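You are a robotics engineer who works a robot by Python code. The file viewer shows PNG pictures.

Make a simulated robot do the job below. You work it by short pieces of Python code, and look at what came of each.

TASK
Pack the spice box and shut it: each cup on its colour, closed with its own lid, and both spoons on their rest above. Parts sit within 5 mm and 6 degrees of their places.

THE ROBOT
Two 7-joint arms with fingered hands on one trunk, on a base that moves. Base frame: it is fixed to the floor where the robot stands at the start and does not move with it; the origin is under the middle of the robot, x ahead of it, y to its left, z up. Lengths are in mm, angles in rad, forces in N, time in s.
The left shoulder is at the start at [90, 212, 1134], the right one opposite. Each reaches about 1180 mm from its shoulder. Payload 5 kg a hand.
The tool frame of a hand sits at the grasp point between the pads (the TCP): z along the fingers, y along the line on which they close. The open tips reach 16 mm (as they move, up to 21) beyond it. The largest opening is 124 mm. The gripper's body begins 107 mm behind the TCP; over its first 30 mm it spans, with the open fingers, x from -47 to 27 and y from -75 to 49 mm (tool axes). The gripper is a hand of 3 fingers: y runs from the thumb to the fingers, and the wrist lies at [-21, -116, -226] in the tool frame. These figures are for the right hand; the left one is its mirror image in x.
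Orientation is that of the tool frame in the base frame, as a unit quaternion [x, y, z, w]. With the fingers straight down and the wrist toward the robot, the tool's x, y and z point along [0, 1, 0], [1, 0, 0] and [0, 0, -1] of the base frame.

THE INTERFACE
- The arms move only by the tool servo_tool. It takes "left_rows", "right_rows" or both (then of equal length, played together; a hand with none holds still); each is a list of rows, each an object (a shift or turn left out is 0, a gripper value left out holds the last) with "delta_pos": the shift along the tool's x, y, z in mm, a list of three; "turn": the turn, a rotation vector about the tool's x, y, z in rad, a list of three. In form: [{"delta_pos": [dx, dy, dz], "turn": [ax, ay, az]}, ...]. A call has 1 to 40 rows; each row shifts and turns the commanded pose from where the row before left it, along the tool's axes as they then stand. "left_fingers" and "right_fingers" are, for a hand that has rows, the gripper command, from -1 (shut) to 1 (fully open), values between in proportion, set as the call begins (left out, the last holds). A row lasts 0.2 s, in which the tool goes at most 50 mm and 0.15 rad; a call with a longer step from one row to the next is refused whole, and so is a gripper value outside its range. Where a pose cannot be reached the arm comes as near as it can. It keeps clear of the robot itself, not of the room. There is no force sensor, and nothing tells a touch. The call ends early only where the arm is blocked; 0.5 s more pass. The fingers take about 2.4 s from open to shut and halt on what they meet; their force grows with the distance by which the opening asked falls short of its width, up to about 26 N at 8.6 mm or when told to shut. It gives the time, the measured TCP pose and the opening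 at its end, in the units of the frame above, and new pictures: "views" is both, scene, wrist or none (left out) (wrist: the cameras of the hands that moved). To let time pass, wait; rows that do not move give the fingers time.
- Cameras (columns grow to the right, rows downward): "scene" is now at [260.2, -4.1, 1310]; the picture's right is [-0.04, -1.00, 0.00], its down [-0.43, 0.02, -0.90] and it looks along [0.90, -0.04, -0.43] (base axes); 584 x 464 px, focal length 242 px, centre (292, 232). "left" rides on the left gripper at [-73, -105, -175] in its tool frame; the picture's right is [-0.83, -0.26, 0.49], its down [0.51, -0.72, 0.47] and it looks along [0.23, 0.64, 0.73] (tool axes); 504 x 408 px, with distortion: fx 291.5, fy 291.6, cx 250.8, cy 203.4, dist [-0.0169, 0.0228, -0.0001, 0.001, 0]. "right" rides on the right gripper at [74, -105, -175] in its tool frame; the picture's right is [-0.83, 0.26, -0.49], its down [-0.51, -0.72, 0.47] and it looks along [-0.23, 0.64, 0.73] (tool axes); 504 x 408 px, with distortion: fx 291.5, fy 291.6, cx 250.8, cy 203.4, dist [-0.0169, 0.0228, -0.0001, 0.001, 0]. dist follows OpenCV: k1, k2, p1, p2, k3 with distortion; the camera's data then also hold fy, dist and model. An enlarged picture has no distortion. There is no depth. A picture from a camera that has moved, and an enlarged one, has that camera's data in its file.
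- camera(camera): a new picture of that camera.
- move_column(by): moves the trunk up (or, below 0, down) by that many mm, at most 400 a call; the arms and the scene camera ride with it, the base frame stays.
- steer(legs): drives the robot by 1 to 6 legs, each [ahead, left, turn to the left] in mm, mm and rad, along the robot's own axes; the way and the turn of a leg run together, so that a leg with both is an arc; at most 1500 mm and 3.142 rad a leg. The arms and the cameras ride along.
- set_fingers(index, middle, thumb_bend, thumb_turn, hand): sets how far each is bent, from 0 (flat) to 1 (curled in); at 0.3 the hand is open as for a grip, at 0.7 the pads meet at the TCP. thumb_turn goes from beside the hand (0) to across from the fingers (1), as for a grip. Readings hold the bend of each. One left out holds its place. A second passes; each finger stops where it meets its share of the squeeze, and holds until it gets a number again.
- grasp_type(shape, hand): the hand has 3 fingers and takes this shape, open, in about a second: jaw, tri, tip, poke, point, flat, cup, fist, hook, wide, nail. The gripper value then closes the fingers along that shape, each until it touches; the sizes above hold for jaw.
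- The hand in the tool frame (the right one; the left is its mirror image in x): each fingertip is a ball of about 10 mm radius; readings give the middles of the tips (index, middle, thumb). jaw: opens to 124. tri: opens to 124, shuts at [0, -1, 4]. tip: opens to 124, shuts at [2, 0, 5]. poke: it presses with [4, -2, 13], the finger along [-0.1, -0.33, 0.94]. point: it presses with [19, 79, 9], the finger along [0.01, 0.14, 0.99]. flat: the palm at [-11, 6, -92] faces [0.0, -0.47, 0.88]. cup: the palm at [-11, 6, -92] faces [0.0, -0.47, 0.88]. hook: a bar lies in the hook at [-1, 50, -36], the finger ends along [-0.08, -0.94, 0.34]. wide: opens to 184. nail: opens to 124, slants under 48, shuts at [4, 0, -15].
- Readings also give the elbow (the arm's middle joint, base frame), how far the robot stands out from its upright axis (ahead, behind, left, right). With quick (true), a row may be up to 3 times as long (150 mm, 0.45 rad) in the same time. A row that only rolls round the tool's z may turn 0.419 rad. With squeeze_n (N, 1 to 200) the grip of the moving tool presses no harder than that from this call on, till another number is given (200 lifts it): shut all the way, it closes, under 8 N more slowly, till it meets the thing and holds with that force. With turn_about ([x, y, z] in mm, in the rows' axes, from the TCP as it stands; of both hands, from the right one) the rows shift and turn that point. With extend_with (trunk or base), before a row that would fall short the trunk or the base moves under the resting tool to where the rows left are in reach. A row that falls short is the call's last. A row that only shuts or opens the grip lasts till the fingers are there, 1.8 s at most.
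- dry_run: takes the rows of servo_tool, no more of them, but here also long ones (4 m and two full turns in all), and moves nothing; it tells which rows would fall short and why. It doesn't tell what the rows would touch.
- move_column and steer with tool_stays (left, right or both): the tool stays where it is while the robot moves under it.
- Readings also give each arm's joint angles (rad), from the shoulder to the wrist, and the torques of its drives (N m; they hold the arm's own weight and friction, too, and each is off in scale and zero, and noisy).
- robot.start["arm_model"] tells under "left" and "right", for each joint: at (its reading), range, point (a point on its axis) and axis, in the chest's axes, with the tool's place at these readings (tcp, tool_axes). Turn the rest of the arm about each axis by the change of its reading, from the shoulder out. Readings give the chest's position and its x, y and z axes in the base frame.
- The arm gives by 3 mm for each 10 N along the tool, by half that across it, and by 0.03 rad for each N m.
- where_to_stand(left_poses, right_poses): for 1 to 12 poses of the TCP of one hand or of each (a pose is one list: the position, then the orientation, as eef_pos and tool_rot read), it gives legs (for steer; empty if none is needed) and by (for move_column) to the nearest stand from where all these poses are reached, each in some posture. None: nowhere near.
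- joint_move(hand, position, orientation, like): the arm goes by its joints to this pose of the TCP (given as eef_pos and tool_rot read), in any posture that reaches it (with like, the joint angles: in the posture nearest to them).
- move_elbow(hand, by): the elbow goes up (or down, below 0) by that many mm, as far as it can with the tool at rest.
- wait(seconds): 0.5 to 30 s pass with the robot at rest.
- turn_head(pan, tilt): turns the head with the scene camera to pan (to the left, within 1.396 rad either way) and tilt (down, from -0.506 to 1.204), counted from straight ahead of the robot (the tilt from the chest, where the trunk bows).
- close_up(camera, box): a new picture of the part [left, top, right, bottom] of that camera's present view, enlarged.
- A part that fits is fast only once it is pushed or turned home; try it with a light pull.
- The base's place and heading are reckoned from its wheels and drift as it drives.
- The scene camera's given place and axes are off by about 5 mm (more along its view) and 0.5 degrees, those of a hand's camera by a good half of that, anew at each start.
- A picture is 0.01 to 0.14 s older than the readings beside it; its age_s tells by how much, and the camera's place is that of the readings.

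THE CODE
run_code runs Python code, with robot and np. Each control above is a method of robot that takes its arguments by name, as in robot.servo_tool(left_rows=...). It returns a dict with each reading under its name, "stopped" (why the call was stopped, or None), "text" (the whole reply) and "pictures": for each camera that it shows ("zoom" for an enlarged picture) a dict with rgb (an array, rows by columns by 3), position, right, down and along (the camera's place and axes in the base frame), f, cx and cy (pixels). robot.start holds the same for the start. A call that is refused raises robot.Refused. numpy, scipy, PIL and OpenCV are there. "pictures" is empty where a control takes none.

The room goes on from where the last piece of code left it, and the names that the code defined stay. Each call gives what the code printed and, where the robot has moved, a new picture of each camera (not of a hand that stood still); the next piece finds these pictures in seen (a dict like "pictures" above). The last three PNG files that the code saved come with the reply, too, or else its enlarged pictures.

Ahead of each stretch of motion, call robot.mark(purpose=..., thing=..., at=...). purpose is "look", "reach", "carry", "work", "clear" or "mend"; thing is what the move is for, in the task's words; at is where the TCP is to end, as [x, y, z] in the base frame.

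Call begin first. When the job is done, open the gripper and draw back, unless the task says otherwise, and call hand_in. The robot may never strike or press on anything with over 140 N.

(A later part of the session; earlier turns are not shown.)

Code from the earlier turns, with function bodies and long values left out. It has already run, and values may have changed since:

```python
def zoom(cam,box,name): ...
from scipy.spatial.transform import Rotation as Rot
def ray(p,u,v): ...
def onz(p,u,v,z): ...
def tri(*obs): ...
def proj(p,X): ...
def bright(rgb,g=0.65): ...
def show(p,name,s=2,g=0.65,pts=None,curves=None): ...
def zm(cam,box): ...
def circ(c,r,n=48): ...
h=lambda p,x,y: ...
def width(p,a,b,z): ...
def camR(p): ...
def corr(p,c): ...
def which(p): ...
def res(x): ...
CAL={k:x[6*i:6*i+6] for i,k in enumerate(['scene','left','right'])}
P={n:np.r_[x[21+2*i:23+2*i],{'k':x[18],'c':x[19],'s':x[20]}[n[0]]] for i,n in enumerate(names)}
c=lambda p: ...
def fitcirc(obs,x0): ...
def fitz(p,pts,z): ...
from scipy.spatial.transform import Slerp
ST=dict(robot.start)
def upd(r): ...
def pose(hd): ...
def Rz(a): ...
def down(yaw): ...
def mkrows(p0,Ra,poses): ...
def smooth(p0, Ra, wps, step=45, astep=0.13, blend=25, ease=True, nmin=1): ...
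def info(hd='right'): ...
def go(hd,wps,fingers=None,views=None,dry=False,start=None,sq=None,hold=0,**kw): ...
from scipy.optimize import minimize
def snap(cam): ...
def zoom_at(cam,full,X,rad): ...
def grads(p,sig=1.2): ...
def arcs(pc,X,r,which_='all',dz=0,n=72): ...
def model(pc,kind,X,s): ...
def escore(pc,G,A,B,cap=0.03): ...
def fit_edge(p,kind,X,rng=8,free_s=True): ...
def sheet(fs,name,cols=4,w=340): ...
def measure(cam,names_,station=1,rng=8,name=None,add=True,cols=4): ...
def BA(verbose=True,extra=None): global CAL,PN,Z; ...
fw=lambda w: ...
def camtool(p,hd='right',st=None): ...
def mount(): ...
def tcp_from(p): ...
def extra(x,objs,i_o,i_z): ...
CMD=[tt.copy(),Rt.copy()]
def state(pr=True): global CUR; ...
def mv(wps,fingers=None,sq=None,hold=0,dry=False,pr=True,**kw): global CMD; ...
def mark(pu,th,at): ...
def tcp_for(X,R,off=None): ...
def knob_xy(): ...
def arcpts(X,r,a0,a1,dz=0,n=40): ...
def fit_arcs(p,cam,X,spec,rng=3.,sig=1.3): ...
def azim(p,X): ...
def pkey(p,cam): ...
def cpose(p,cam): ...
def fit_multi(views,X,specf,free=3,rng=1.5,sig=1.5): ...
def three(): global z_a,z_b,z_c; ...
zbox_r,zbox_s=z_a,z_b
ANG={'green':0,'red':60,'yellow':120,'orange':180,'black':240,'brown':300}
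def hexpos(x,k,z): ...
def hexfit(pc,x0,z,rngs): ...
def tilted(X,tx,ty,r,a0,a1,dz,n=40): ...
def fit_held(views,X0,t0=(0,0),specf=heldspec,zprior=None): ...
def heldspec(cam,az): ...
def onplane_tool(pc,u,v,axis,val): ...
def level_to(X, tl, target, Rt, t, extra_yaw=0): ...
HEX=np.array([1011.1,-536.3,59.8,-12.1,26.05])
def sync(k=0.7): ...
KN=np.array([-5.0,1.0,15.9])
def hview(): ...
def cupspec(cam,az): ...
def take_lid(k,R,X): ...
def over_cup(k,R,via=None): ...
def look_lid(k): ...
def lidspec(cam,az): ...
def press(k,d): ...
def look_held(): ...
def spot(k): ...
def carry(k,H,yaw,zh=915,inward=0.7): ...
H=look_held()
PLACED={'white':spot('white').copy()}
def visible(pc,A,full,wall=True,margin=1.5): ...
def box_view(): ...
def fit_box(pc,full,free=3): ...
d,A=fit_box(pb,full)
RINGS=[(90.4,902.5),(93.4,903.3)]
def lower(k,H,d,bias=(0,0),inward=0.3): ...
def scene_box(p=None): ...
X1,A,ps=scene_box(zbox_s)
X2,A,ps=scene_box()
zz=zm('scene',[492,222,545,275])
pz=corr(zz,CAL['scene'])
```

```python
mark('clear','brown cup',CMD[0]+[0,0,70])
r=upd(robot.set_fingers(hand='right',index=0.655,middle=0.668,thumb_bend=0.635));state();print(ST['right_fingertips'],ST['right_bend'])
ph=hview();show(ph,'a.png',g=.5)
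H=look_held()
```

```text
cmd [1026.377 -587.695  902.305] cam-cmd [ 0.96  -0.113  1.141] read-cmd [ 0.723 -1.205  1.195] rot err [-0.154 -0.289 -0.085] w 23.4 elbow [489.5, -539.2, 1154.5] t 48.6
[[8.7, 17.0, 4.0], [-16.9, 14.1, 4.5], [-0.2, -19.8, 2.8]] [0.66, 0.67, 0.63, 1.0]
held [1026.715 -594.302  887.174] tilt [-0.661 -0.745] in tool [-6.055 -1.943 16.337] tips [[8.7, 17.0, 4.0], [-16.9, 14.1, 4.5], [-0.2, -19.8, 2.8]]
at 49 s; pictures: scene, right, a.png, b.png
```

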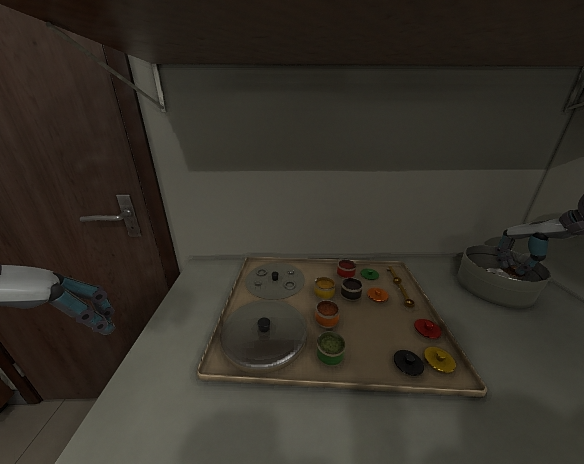

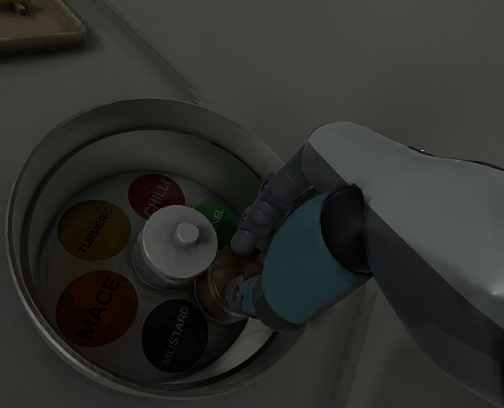

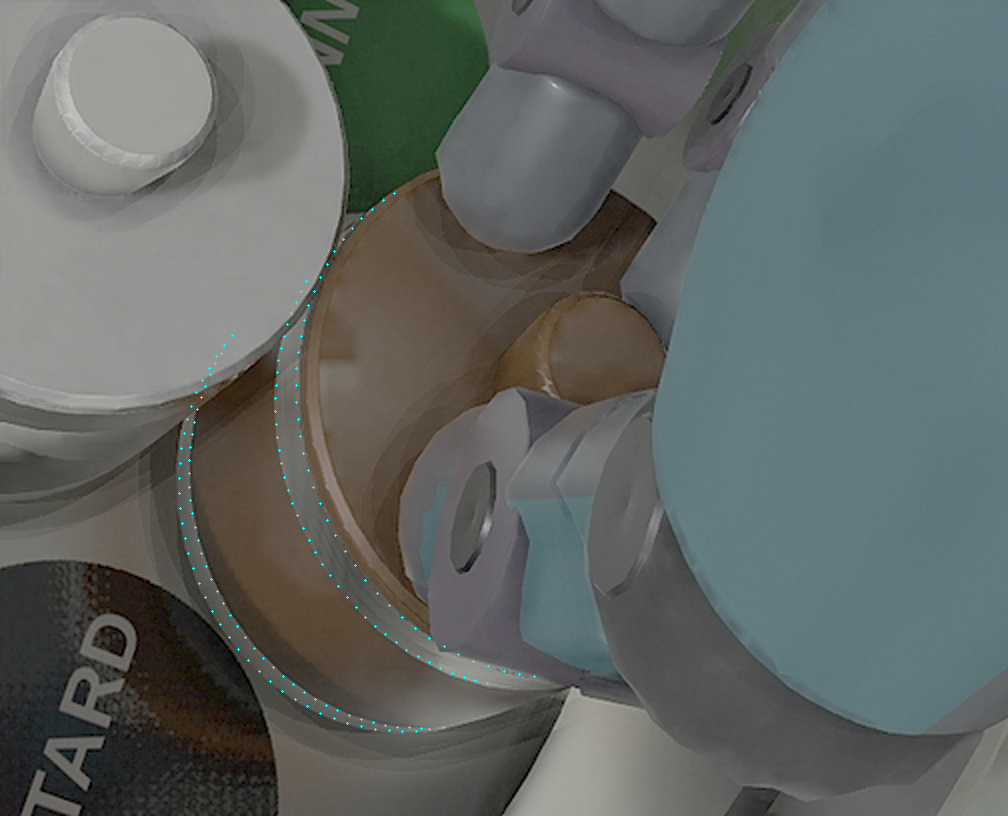

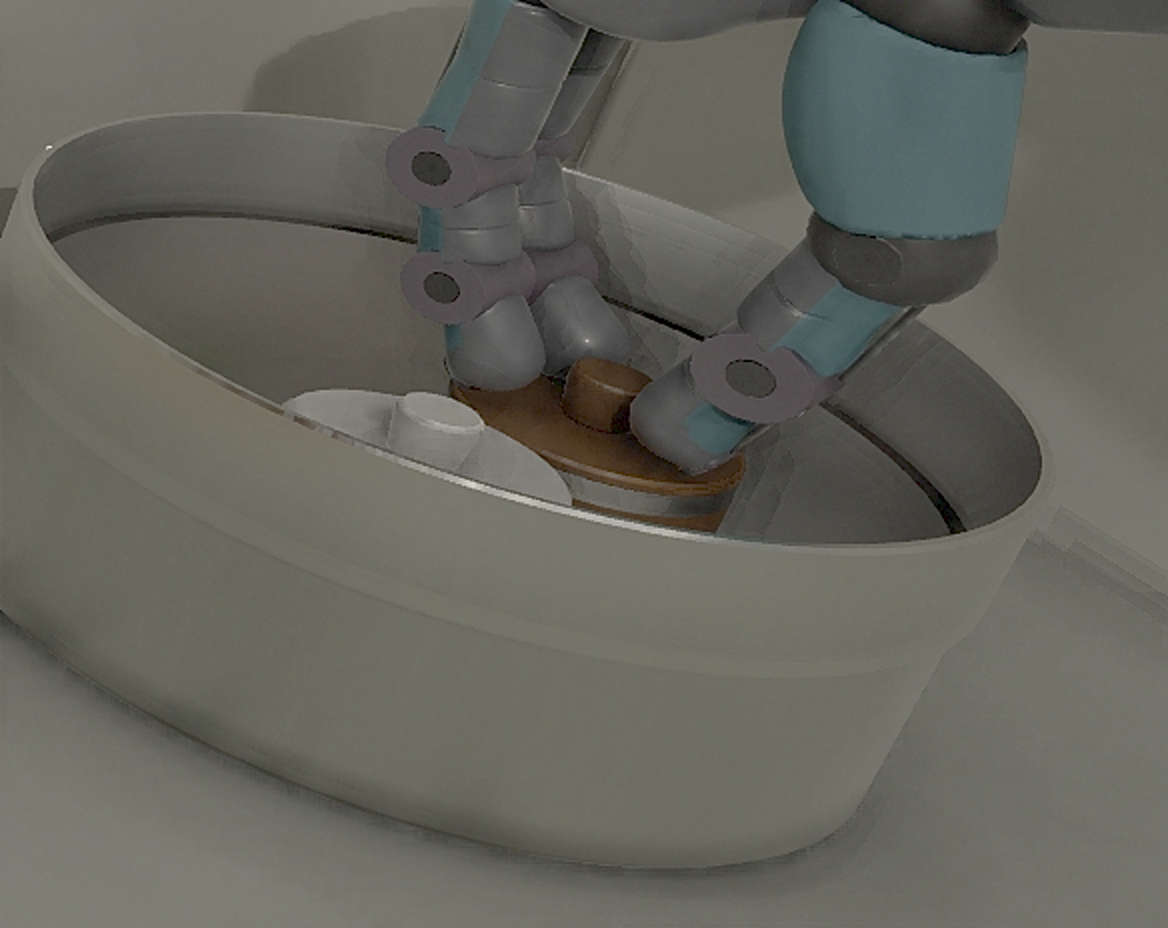

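```python
def fit_box6(pc,full):
    L=[arcpts(spot(k),HEX[4],0,355,0,60) for k in ANG if k not in PLACED]+[arcpts(np.r_[HEX[:2],z],r,0,358,0,150) for r,z in RINGS]
    A=np.vstack([a for a,b in L]);B=np.vstack([b for a,b in L]);ok=visible(pc,A,full);A=A[ok];B=B[ok];c0=spot('white')
    T=lambda x,A:Rot.from_rotvec(x[3:]/80).apply(A-c0)+c0+x[:3]
    x=np.r_[2,-2,0,0,0,0.]
    for sig in(3.5,1.1,1.1):
        G=grads(pc,sig);x=minimize(lambda x:-escore(pc,G,T(x,A),T(x,B)),x,method='Nelder-Mead',options=dict(initial_simplex=np.vstack([x,x+.7*np.eye(6)]),xatol=.01,fatol=1e-7,maxiter=3000)).x
    return x[:3],np.degrees(x[3:]/80),T(x,A)
PLACED['brown']=spot('brown').copy()
pb,full=box_view();d,rot,A=fit_box6(pb,full);print(d,rot)
X,tl=H[:2];print('cup-spot',X-d-spot('brown'))
show(pb,'a.png',g=.5,curves=[A])
X2,A,ps=scene_box();print('now',X2,ps['position']);show(ps,'b.png',g=.5)
```

```text
[ 2.731 -2.152 -0.116] [ 0.145 -0.166  0.689]
cup-spot [-5.496  1.055 41.99 ]
now [1014.479 -535.966  930.5  ] [ 456.071  105.808 1309.719]
at 49 s; pictures: a.png, b.png
```

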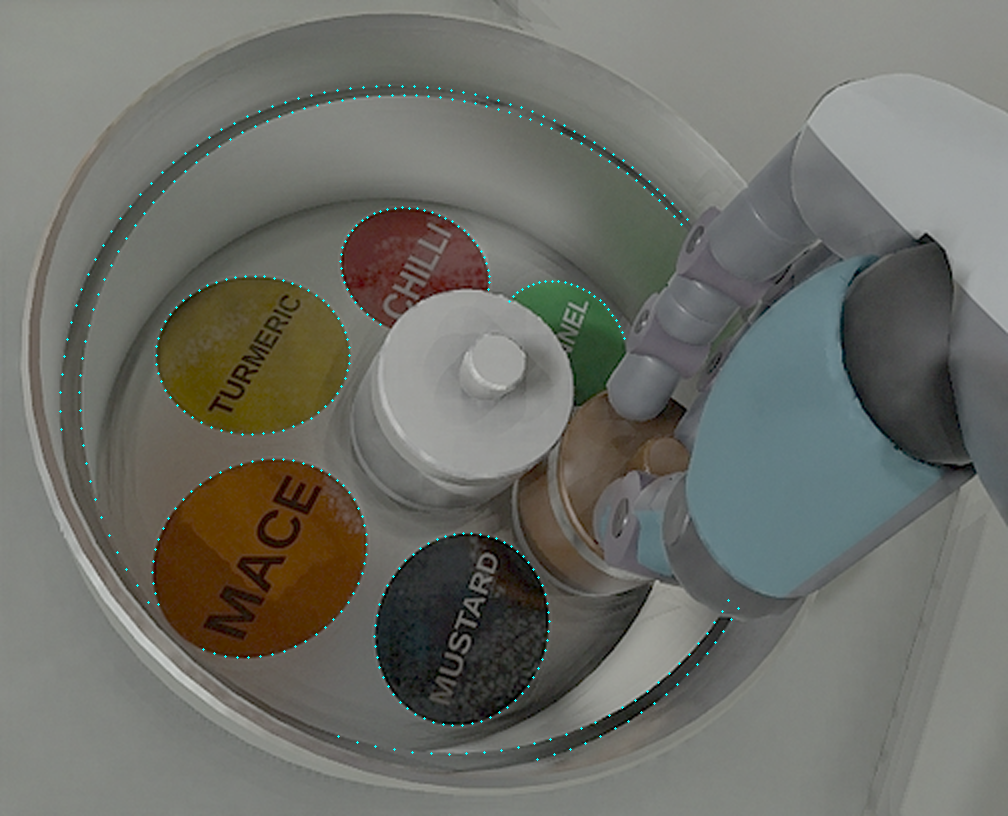

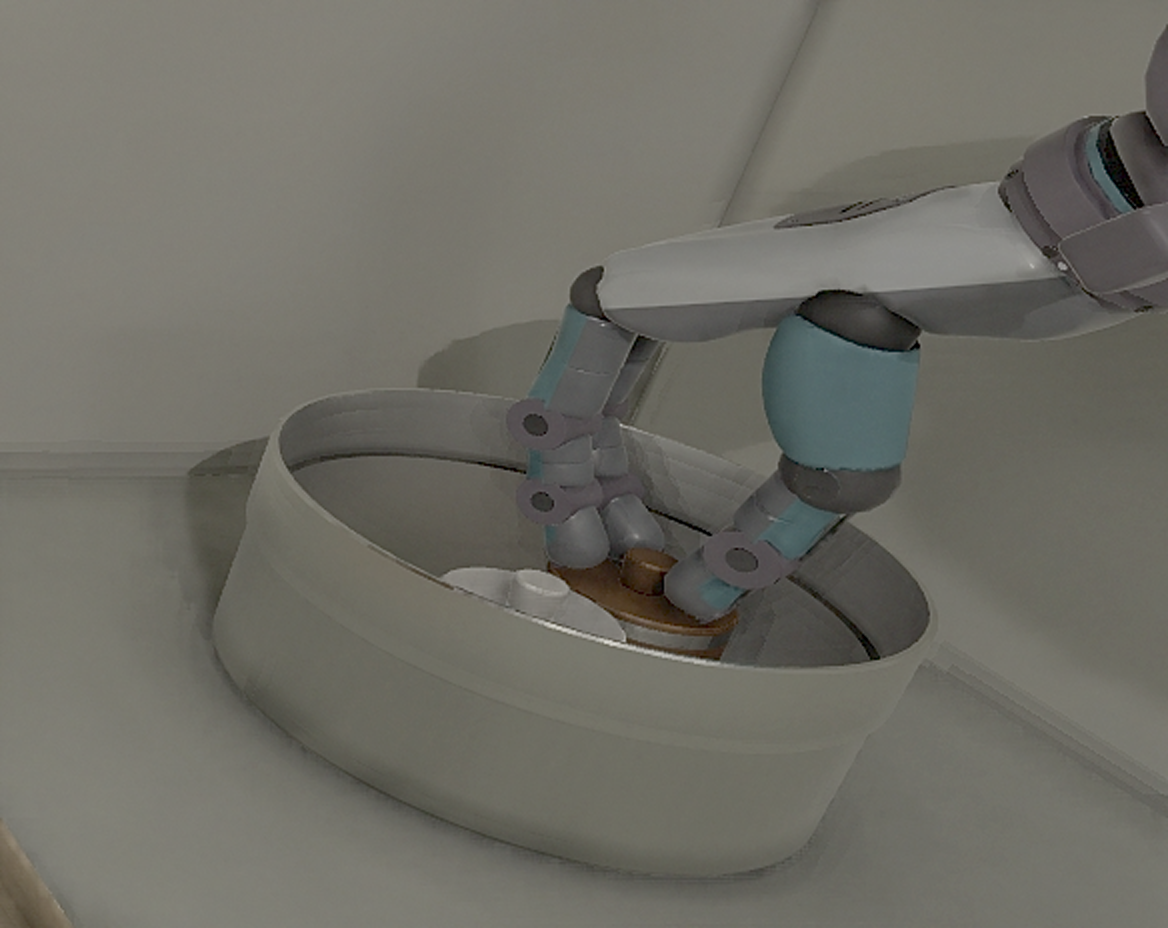

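```python
HEX[3]+=0.6
X,tl,t,Rt=H
Rn=Rz(8)@CMD[1]@Rot.from_euler('y',-5,degrees=True).as_matrix()
knob=CMD[0]+CMD[1]@(Rt.T@(X-t))+[0,0,12]
g=knob-Rn@np.array([-5.2,0.2,4.7])
mark('mend','brown cup',g)
mv([(g,Rn)],step=4,astep=.04);print(ST['stands out'])
mv([],fingers=-1,sq=10,hold=3);print(ST['right_fingertips'])
H=look_held()
pb,full=box_view();d,rot,A=fit_box6(pb,full);print(d,rot)
X,tl=H[:2];bot=X+Rot.from_rotvec([*tl,0]).apply([0,0,-40.7]);print('cup-spot',X-d-spot('brown'),bot-d-spot('brown'))
show(pb,'c.png',g=.5,curves=[A])
```

```text
cmd [1023.469 -589.001  902.238] cam-cmd [0.662 1.118 2.304] read-cmd [0.831 1.001 2.262] rot err [-0.078 -0.241  0.118] w 21.1 elbow [490.0, -538.3, 1156.4] t 50.3
[896.0, 289.0, 775.0, 821.0]
cmd [1023.469 -589.001  902.238] cam-cmd [-0.804  0.211  2.474] read-cmd [-0.469  0.101  1.562] rot err [-0.087 -0.114  0.127] w 6.9 elbow [490.0, -538.3, 1156.4] t 51.4
[[9.3, 5.9, 4.3], [-15.7, 13.0, 5.2], [-0.3, -15.9, 3.1]]
held [1022.807 -595.136  888.912] tilt [-0.066 -0.93 ] in tool [-4.457 -1.996 16.312] tips [[9.3, 5.9, 4.3], [-15.7, 13.0, 5.2], [-0.3, -15.9, 3.1]]
[ 1.759 -2.299  0.779] [ 0.112 -0.034  0.129]
cup-spot [-9.026  0.173 42.833] [-8.366  0.126  2.138]
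at 51 s; pictures: scene, right, a.png, b.png, c.png
```

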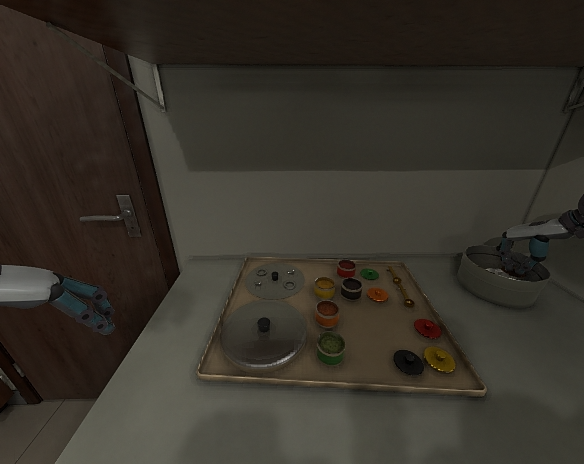

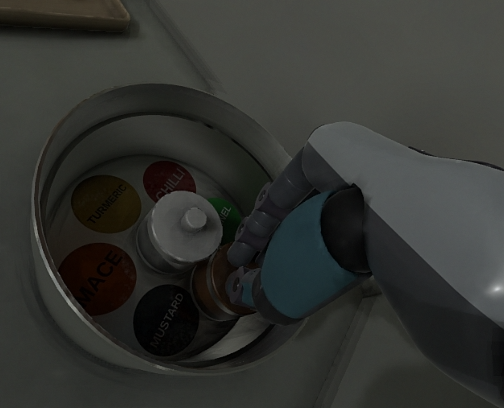

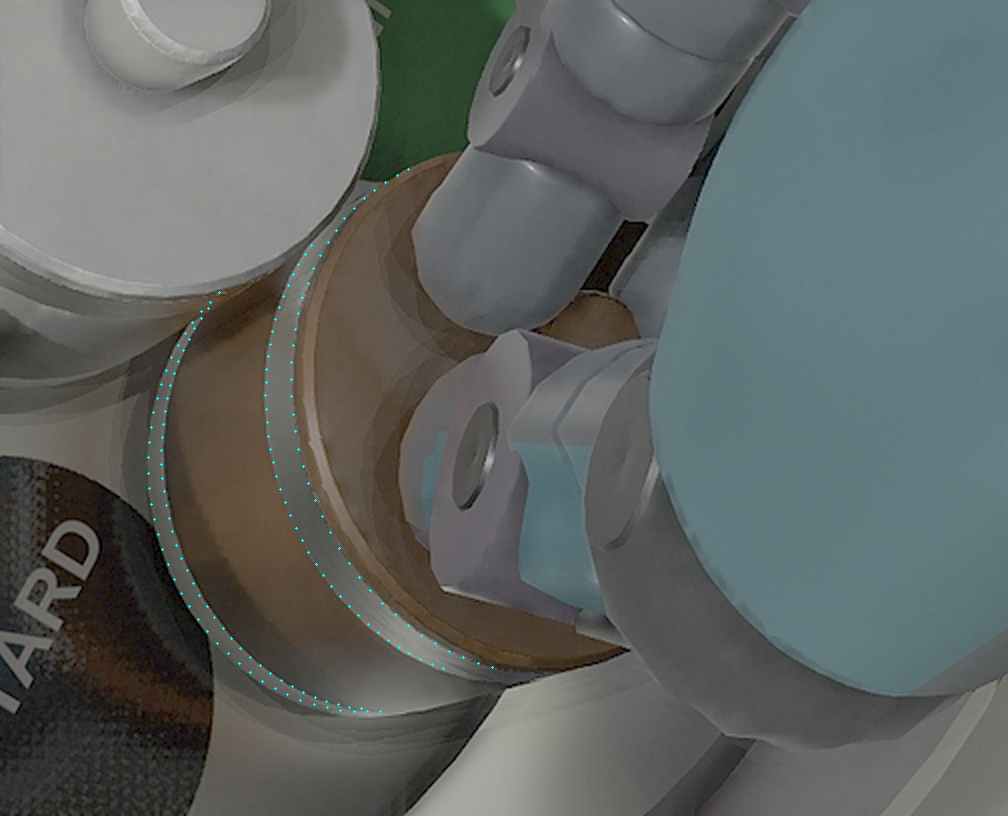

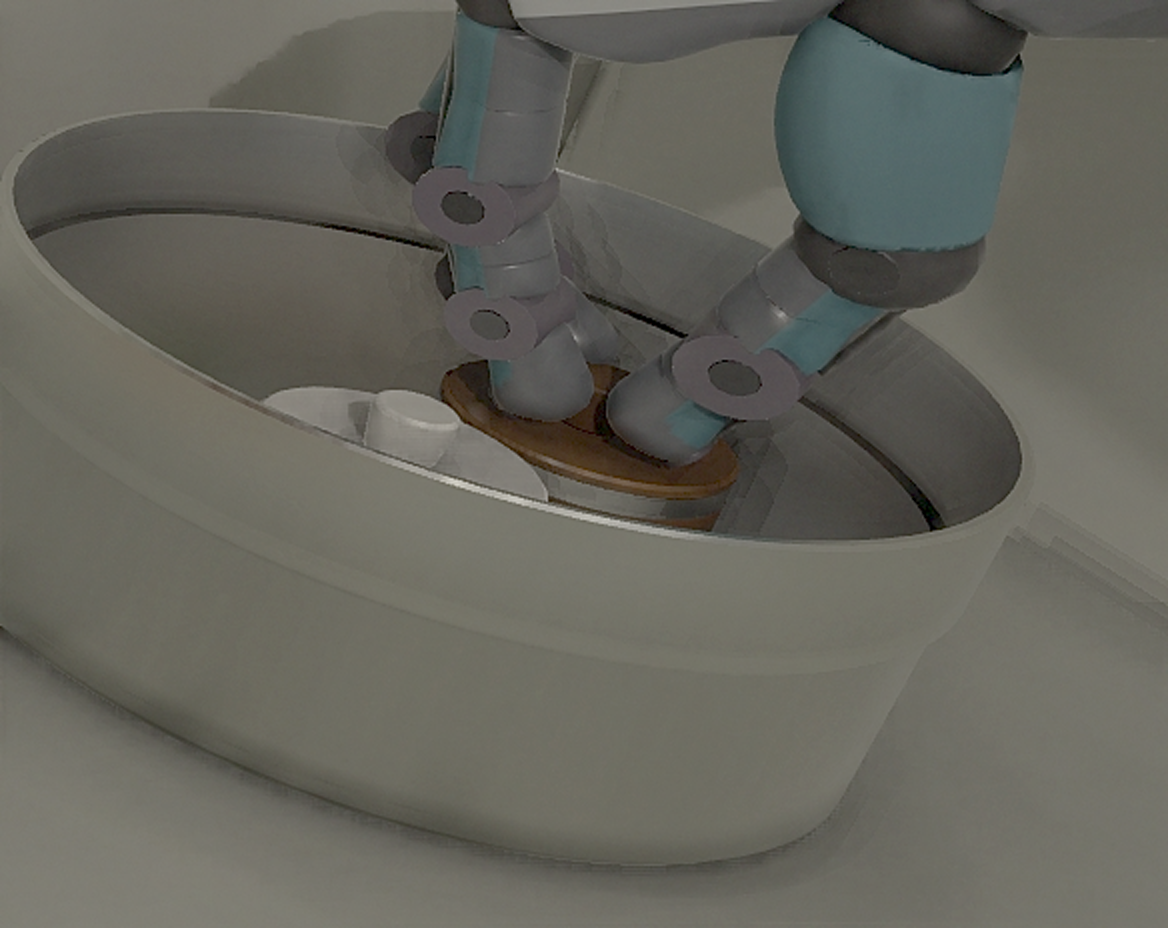

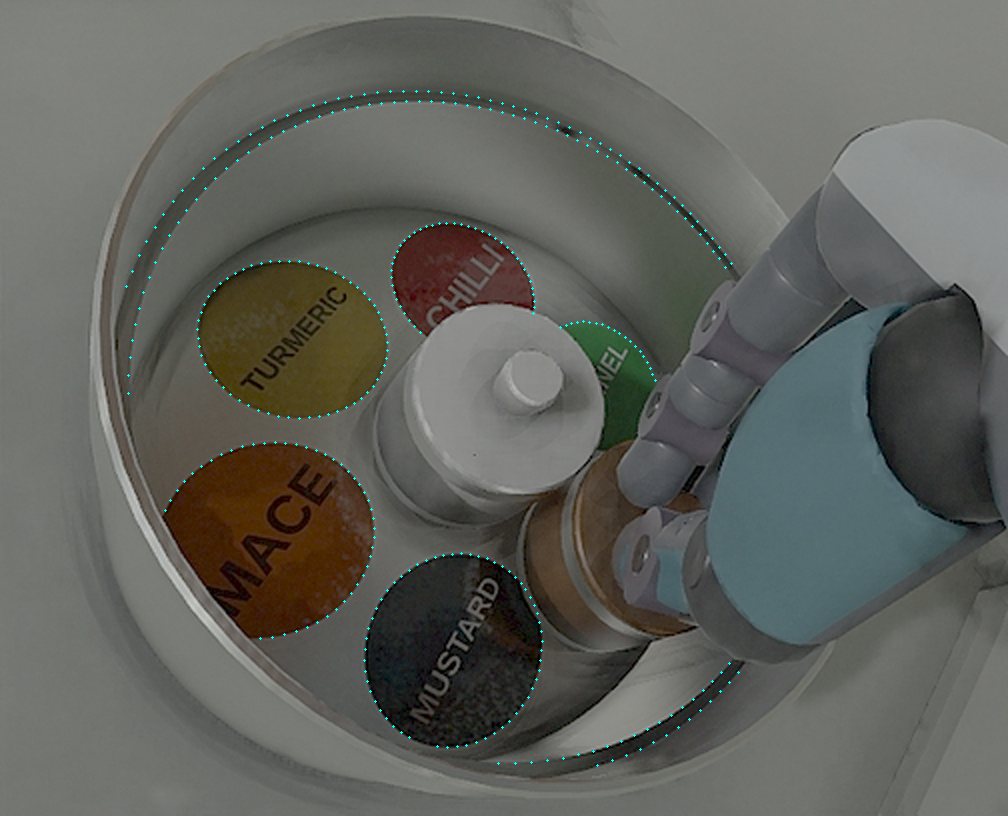

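```python
CH=42.0
Rn=CMD[1];g=CMD[0]+[8.3,0.2,2.0]
mark('mend','brown cup',g)
mv([(CMD[0]+[0,0,4.5],Rn),(g+[0,0,2.5],Rn),(g,Rn)],step=2.5,blend=1.5,hold=1);print(ST['right_fingertips'])
def check(k):
    H=look_held()
    pb,full=box_view();d,rot,A=fit_box6(pb,full);print('box',d,rot,len(A))
    X,tl=H[:2];bot=X+Rot.from_rotvec([*tl,0]).apply([0,0,-CH]);print('top-spot',X-d-spot(k),'bottom-spot',bot-d-spot(k))
    show(pb,'c.png',g=.5,curves=[A]);return H,d,rot
H,d,rot=check('brown')
```

```text
cmd [1031.769 -588.801  904.238] cam-cmd [ 0.695 -0.386  0.211] read-cmd [ 0.831 -0.199  0.062] rot err [-0.01  -0.067  0.161] w 3.6 elbow [497.9, -533.6, 1152.2] t 53.3
[[9.6, 5.2, 4.4], [-16.5, 12.4, 5.2], [0.9, -14.8, 2.9]]
held [1032.051 -595.258  888.487] tilt [1.615 2.042] in tool [-4.004 -2.404 16.431] tips [[9.6, 5.2, 4.4], [-16.5, 12.4, 5.2], [0.9, -14.8, 2.9]]
box [ 2.444 -2.931 -0.267] [0.201 0.11  0.126] 411
top-spot [-0.468  0.683 43.454] bottom-spot [-1.965  1.866  1.498]
at 53 s; pictures: scene, right, a.png, b.png, c.png
```

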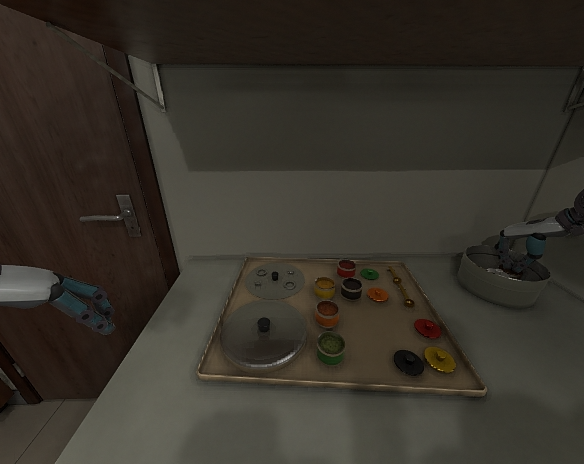

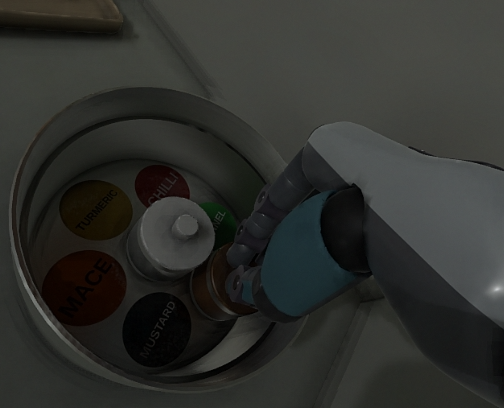

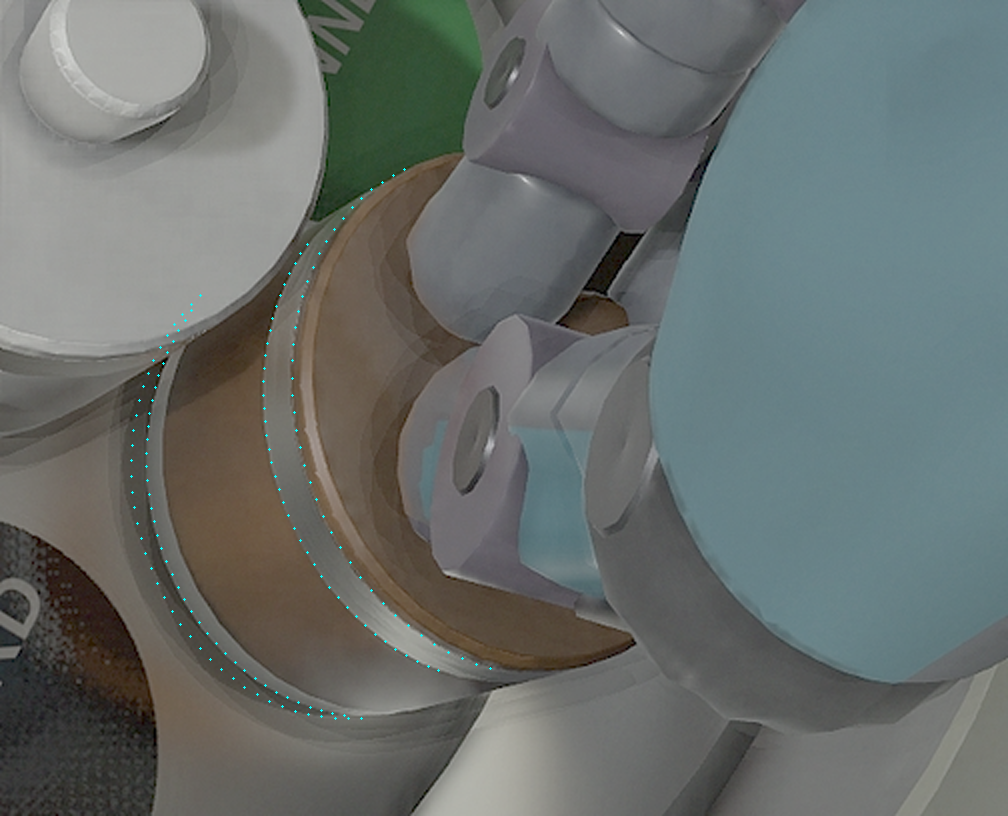

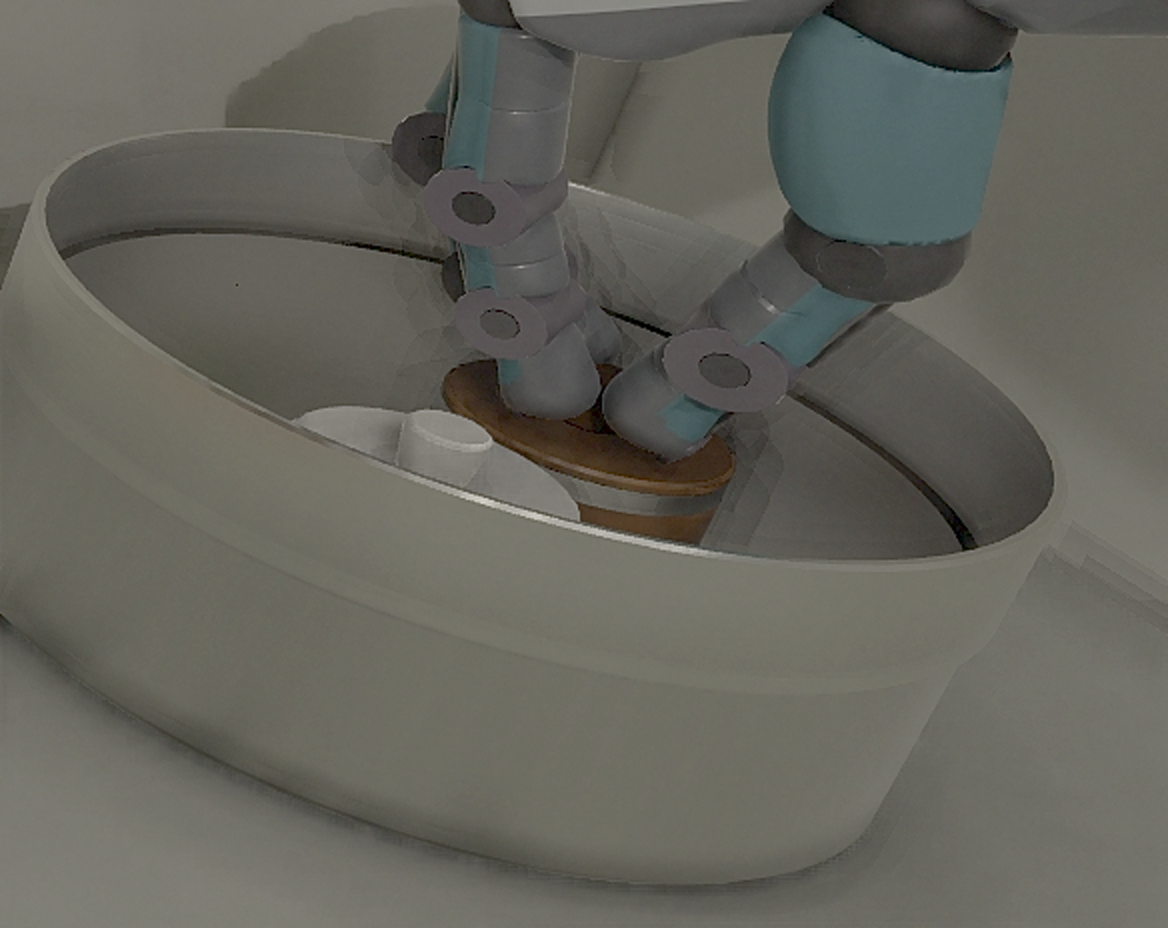

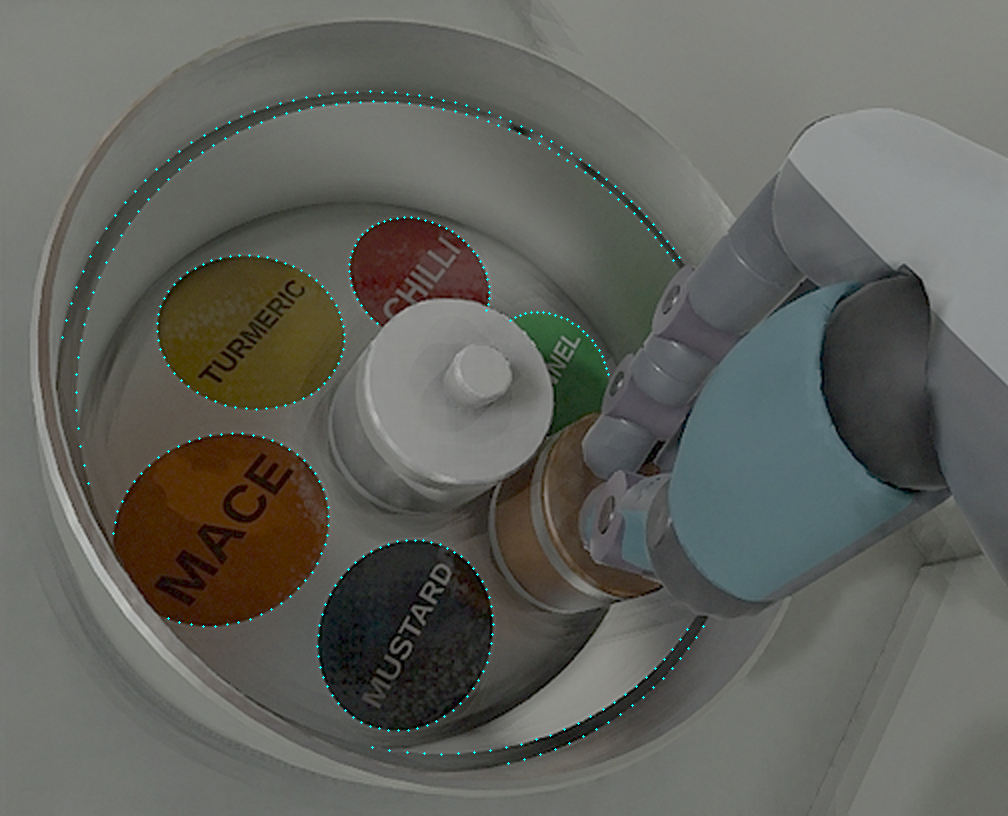

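```python
HEX[:2]+=[2.2,-2.6];HEX[3]+=0.12
PLACED['white']=spot('white')+[1.6,.5,0];PLACED['brown']=spot('brown')
def play(ps,fingers=None,sq=None):
    global CMD
    rows=mkrows(CMD[0],CMD[1],ps);a={'right_rows':rows}
    if fingers is not None: a['right_fingers']=float(fingers)
    if sq: a['squeeze_n']=sq
    r=upd(robot.servo_tool(**a));CMD=[np.array(ps[-1][0]),ps[-1][1]]
    if r.get('stopped'): print(r['text'])
    state();return r
def release(k,w=18):
    mark('clear',k,CMD[0]+[0,0,45])
    play([(CMD[0]+[0,0,h],CMD[1]) for h in(0.2,0.6,1.4,3,7,14,25,38)],fingers=fw(w));print(ST['right_fingertips'])
def to_lid(k,yaw):
    R=down(yaw);g=tcp_for(P['l_'+k],R,KN)
    up=CMD[0].copy();up[2]=972
    Rm=Slerp([0,1],Rot.from_matrix([CMD[1],R]))([0.1,0.55]).as_matrix()
    mid=(up+g)/2;mid[2]=965
    mark('reach',k+' lid',g)
    mv([(up,Rm[0]),(mid,Rm[1]),(g+[0,0,55],R),(g+[0,0,22],R)],fingers=fw(24),step=42,blend=25)
    full=snap('right');p=zoom_at('right',full,P['l_'+k],45);pc=corr(p,CAL['right'])
    X,A=fit_multi([(pc,'right')],P['l_'+k],lambda c,az:[(28.6,az-120,az+30,-1.8)],free=2,rng=2.8)
    print(k,'lid',X,X-P['l_'+k]);show(pc,'a.png',g=.5,curves=A)
    return X,R
def placed_check(names,name='b.png'):
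    pb,full=box_view();d,rot,A=fit_box6(pb,full);print('box',d,rot,len(A));cur=[A]
    for k in names:
        L=[arcpts(PLACED[k]+d+[0,0,CH],28.5,0,355,-1,72),arcpts(PLACED[k]+d+[0,0,CH],8,0,350,13.4,36)]
        A=np.vstack([a for a,b in L]);B=np.vstack([b for a,b in L]);ok=visible(pb,A+[0,0,1.],full,margin=-.5)|False
        ok[72:]=visible(pb,A[72:]+[0,0,1],full)
        if ok.sum()<20: print(k,'hidden');continue
        A=A[ok];B=B[ok];G=grads(pb,1.6);g=np.arange(-4,4.01,.4)
        x0=np.array(max(((a,b) for a in g for b in g),key=lambda x:escore(pb,G,A+[*x,0],B+[*x,0])))
        G=grads(pb,1.);x=minimize(lambda x:-escore(pb,G,A+[*x,0],B+[*x,0]),x0,method='Nelder-Mead',options=dict(initial_simplex=np.vstack([x0,x0+.3*np.eye(2)]))).x
        PLACED[k]=PLACED[k]+[*x,0];print(k,'off its spot',(PLACED[k]-spot(k))[:2],ok.sum());cur.append(A+[*x,0])
    show(pb,name,g=.5,curves=cur);return d,rot
release('brown cup')
placed_check(['white','brown'])
X,R=to_lid('yellow',13)
```

```text
cmd [1031.769 -588.801  942.238] cam-cmd [ 0.161 -0.328  0.091] read-cmd [-0.469  0.901  0.362] rot err [-0.082 -0.116  0.087] w 18.9 elbow [495.0, -531.1, 1167.7] t 56.1
[[8.8, 17.3, 5.0], [-15.9, 18.9, 4.9], [-0.8, -19.8, 2.2]]
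box [-0.404 -0.183 -0.687] [ 0.165 -0.007 -0.023] 419
white off its spot [1.171 1.886] 108
brown off its spot [-1.307  4.029] 24
cmd [ 778.676 -214.976  889.402] cam-cmd [ 1.431 -1.091 -0.434] read-cmd [ 0.024 -0.124 -0.602] rot err [-0.192  0.079 -0.163] w 23.9 elbow [361.0, -575.7, 1148.3] t 59.6
yellow lid [ 780.803 -220.976  851.502] [ 0.029 -1.354  0.   ]
at 60 s; pictures: scene, right, b.png, a.png
```

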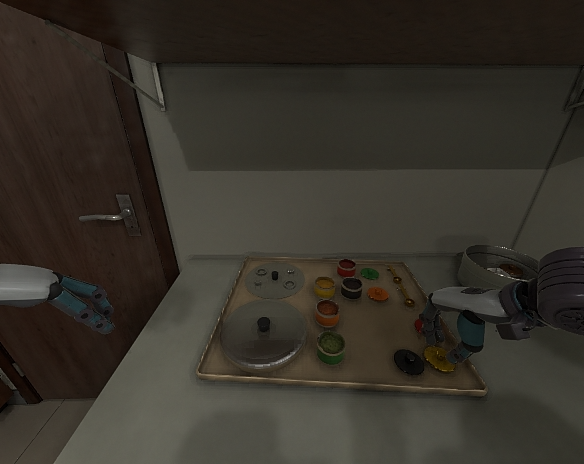

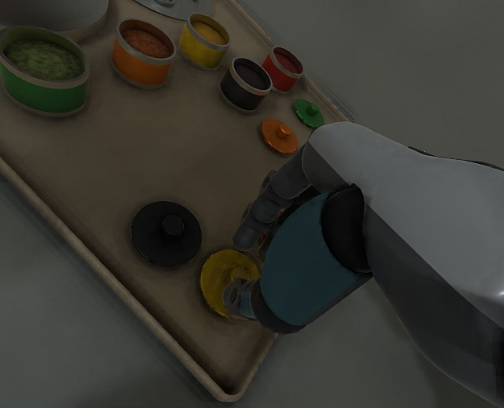

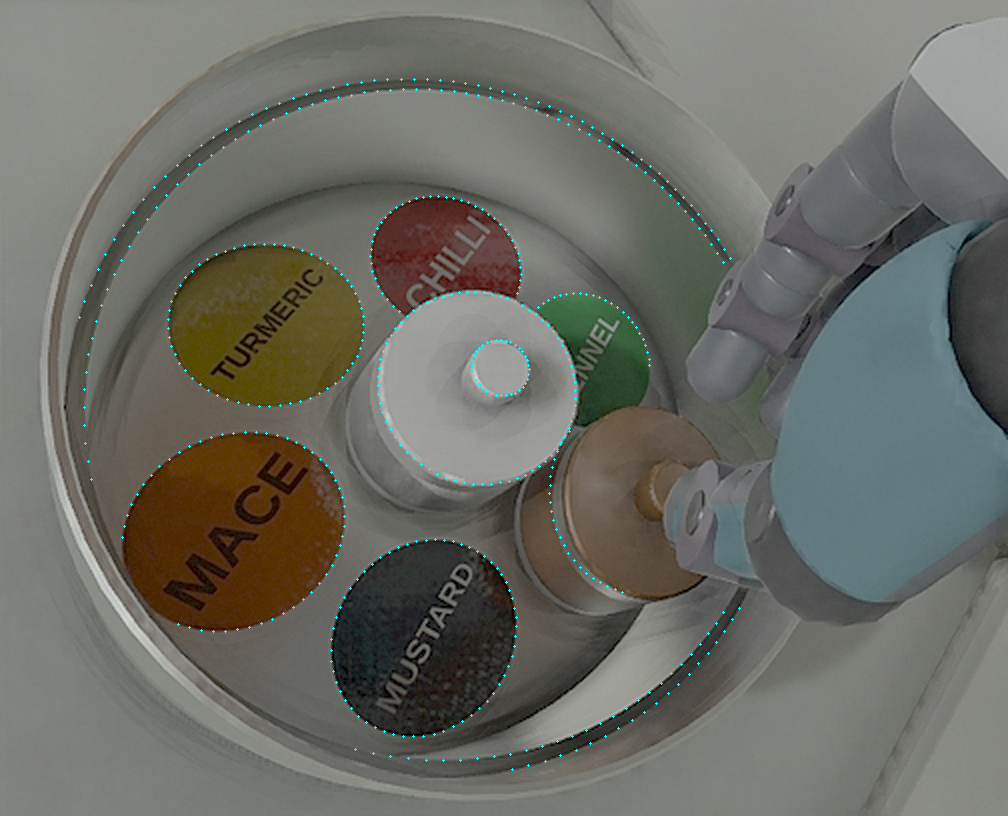

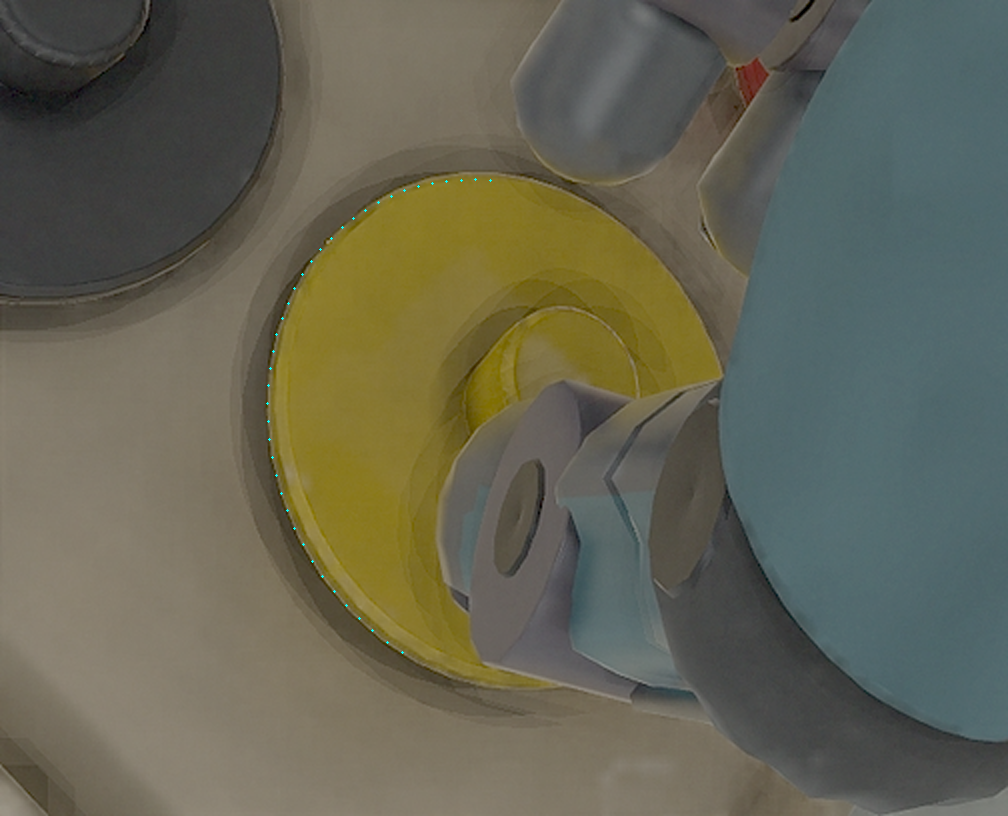

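```python
PLACED['brown']=spot('brown')+[0.3,0.5,0]
KN=np.array([-5.0,1.0,16.1])
def lidspec(cam,az):
    if cam=='right': return [(28.6,az-85,az+60,-1.8)]
    return [(28.6,az-125,az-50,-1.2),(28.6,az+50,az+125,-1.2),(28.6,az-50,az+50,-2.4),(25.8,az-40,az+40,-6.0)]
sync();take_lid('yellow',R,X+[0.4,0.1,0])
d1,d2=over_cup('yellow',R)
```

```text
cmd [ 778.281 -215.631  867.77 ] cam-cmd [-0.1   -0.022  0.964] read-cmd [-1.081 -1.269  0.73 ] rot err [ 0.304 -0.012 -0.009] w 23.9 elbow [361.7, -574.6, 1142.8] t 60.7
cmd [ 778.281 -215.631  867.77 ] cam-cmd [-0.159 -0.105  1.117] read-cmd [-0.981 -1.269  0.93 ] rot err [ 0.289 -0.036 -0.014] w 9.8 elbow [361.7, -574.6, 1142.8] t 62.4
[[7.7, 8.9, 4.0], [-16.3, 13.6, 3.6], [-0.1, -15.8, 3.5]] (array([-6.539, -0.185]), np.float64(16.89068109640217))
cmd [1004.024  -12.258  916.124] cam-cmd [-0.753 -1.348  0.665] read-cmd [-2.624 -0.242  1.376] rot err [ 0.177 -0.031 -0.1  ] w 4.0 elbow [640.7, -413.1, 1231.8] t 65.5
hand cam: lid [1004.6    -18.836  900.475] in tool [-5.442  0.108 16.298] cup [1005.585  -18.703  885.124] lid-cup [-0.985 -0.134 15.351]
scene: lid [1005.542  -17.248  900.475] cup [1006.469  -16.957  885.124] lid-cup [-0.928 -0.29  15.351]
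at 66 s; pictures: scene, right, a.png, b.png
```

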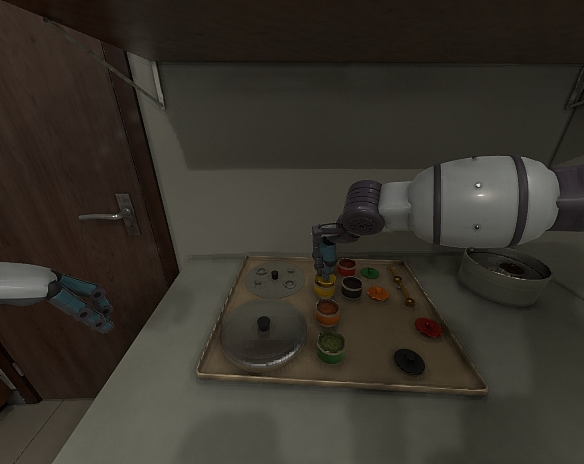

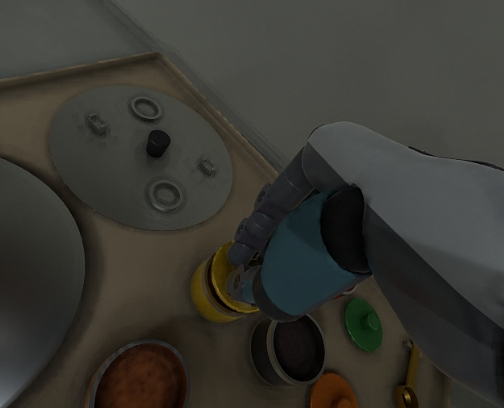

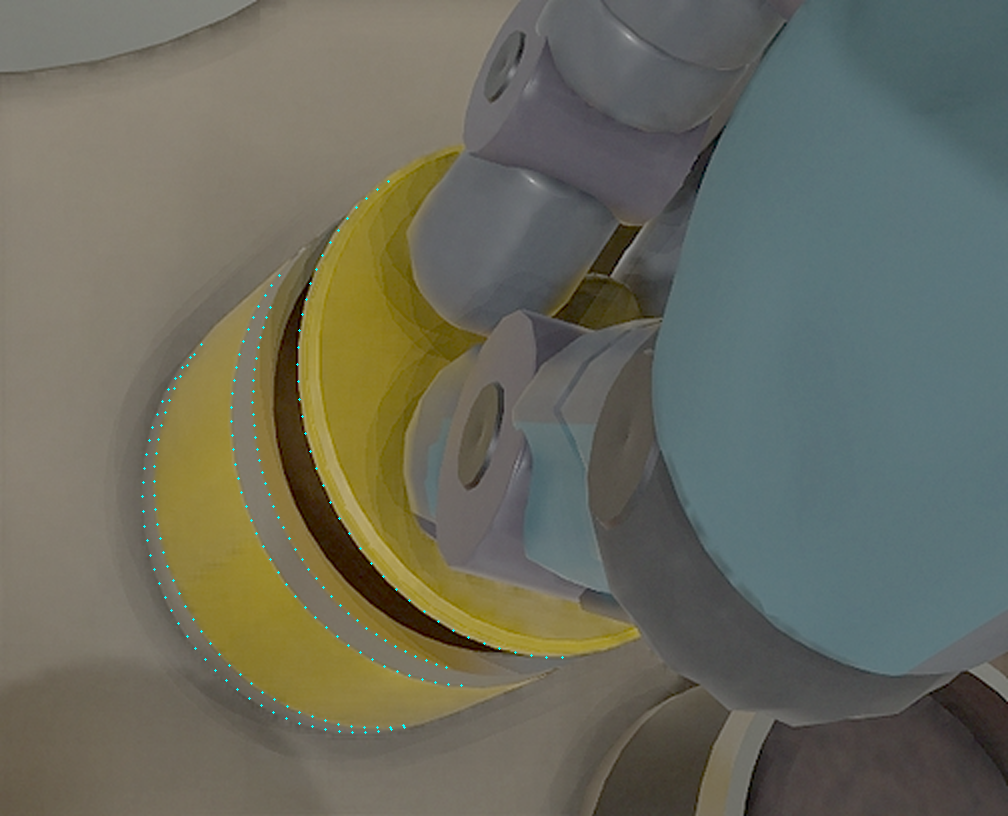

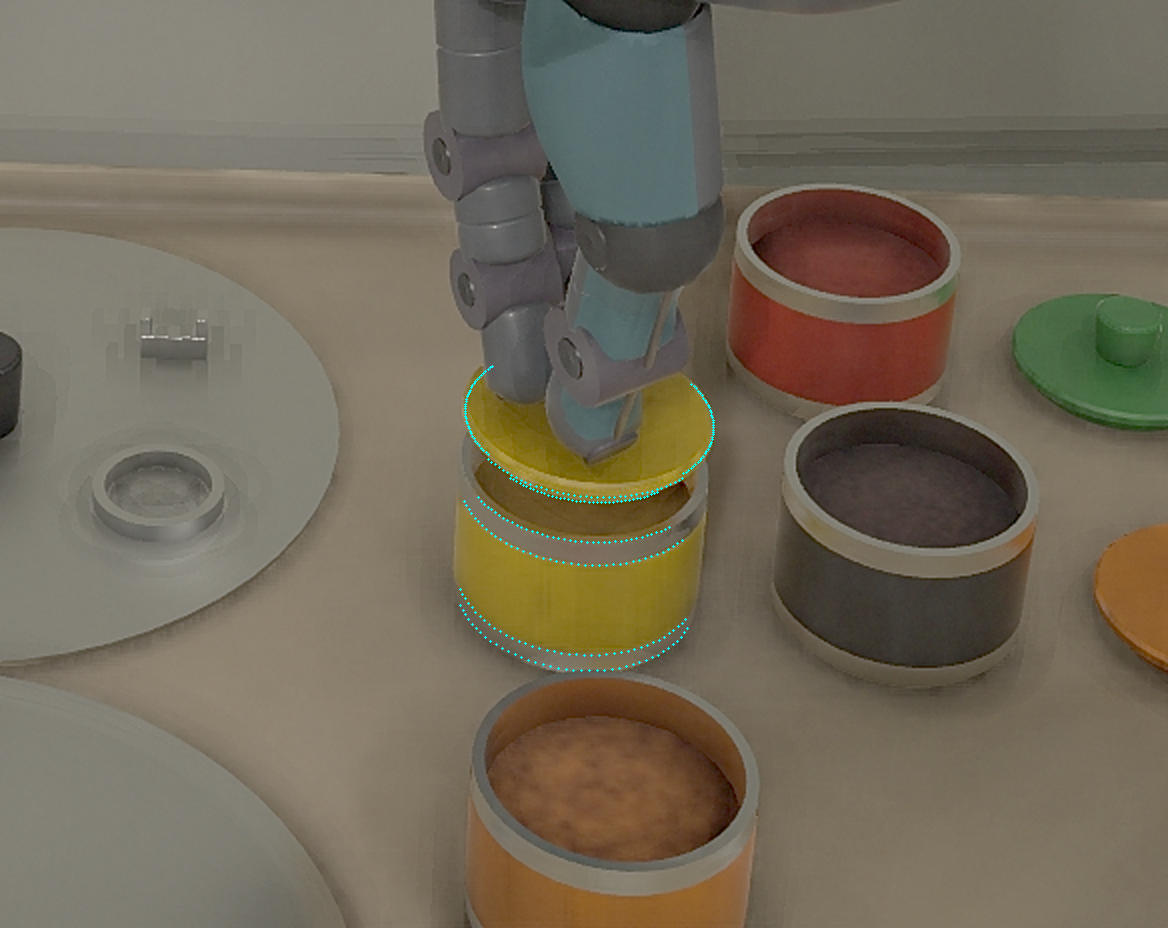

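```python
H=press('yellow',(d1+d2)/2)
```

```text
cmd [1004.98   -12.046  897.174] cam-cmd [ 0.102 -0.368  6.901] read-cmd [-1.18   0.546  5.726] rot err [ 0.1   -0.296 -0.048] w 5.3 elbow [644.0, -414.5, 1218.4] t 67.4
[32.67, 5.16, 16.01, -1.35, -0.08, 0.26, 0.52]
cmd [1004.98   -12.046  913.174] cam-cmd [-1.058 -0.039  2.199] read-cmd [ 0.02  -0.754  3.526] rot err [ 0.162 -0.203 -0.058] w 4.9 elbow [642.8, -413.4, 1225.9] t 68.6
held [1004.723  -17.458  898.894] tilt [2.269 3.257] in tool [-5.447 -0.49  16.467] tips [[9.3, 5.8, 4.5], [-16.4, 13.5, 5.3], [0.5, -14.5, 2.9]]
at 69 s; pictures: scene, c.png, a.png, b.png
```

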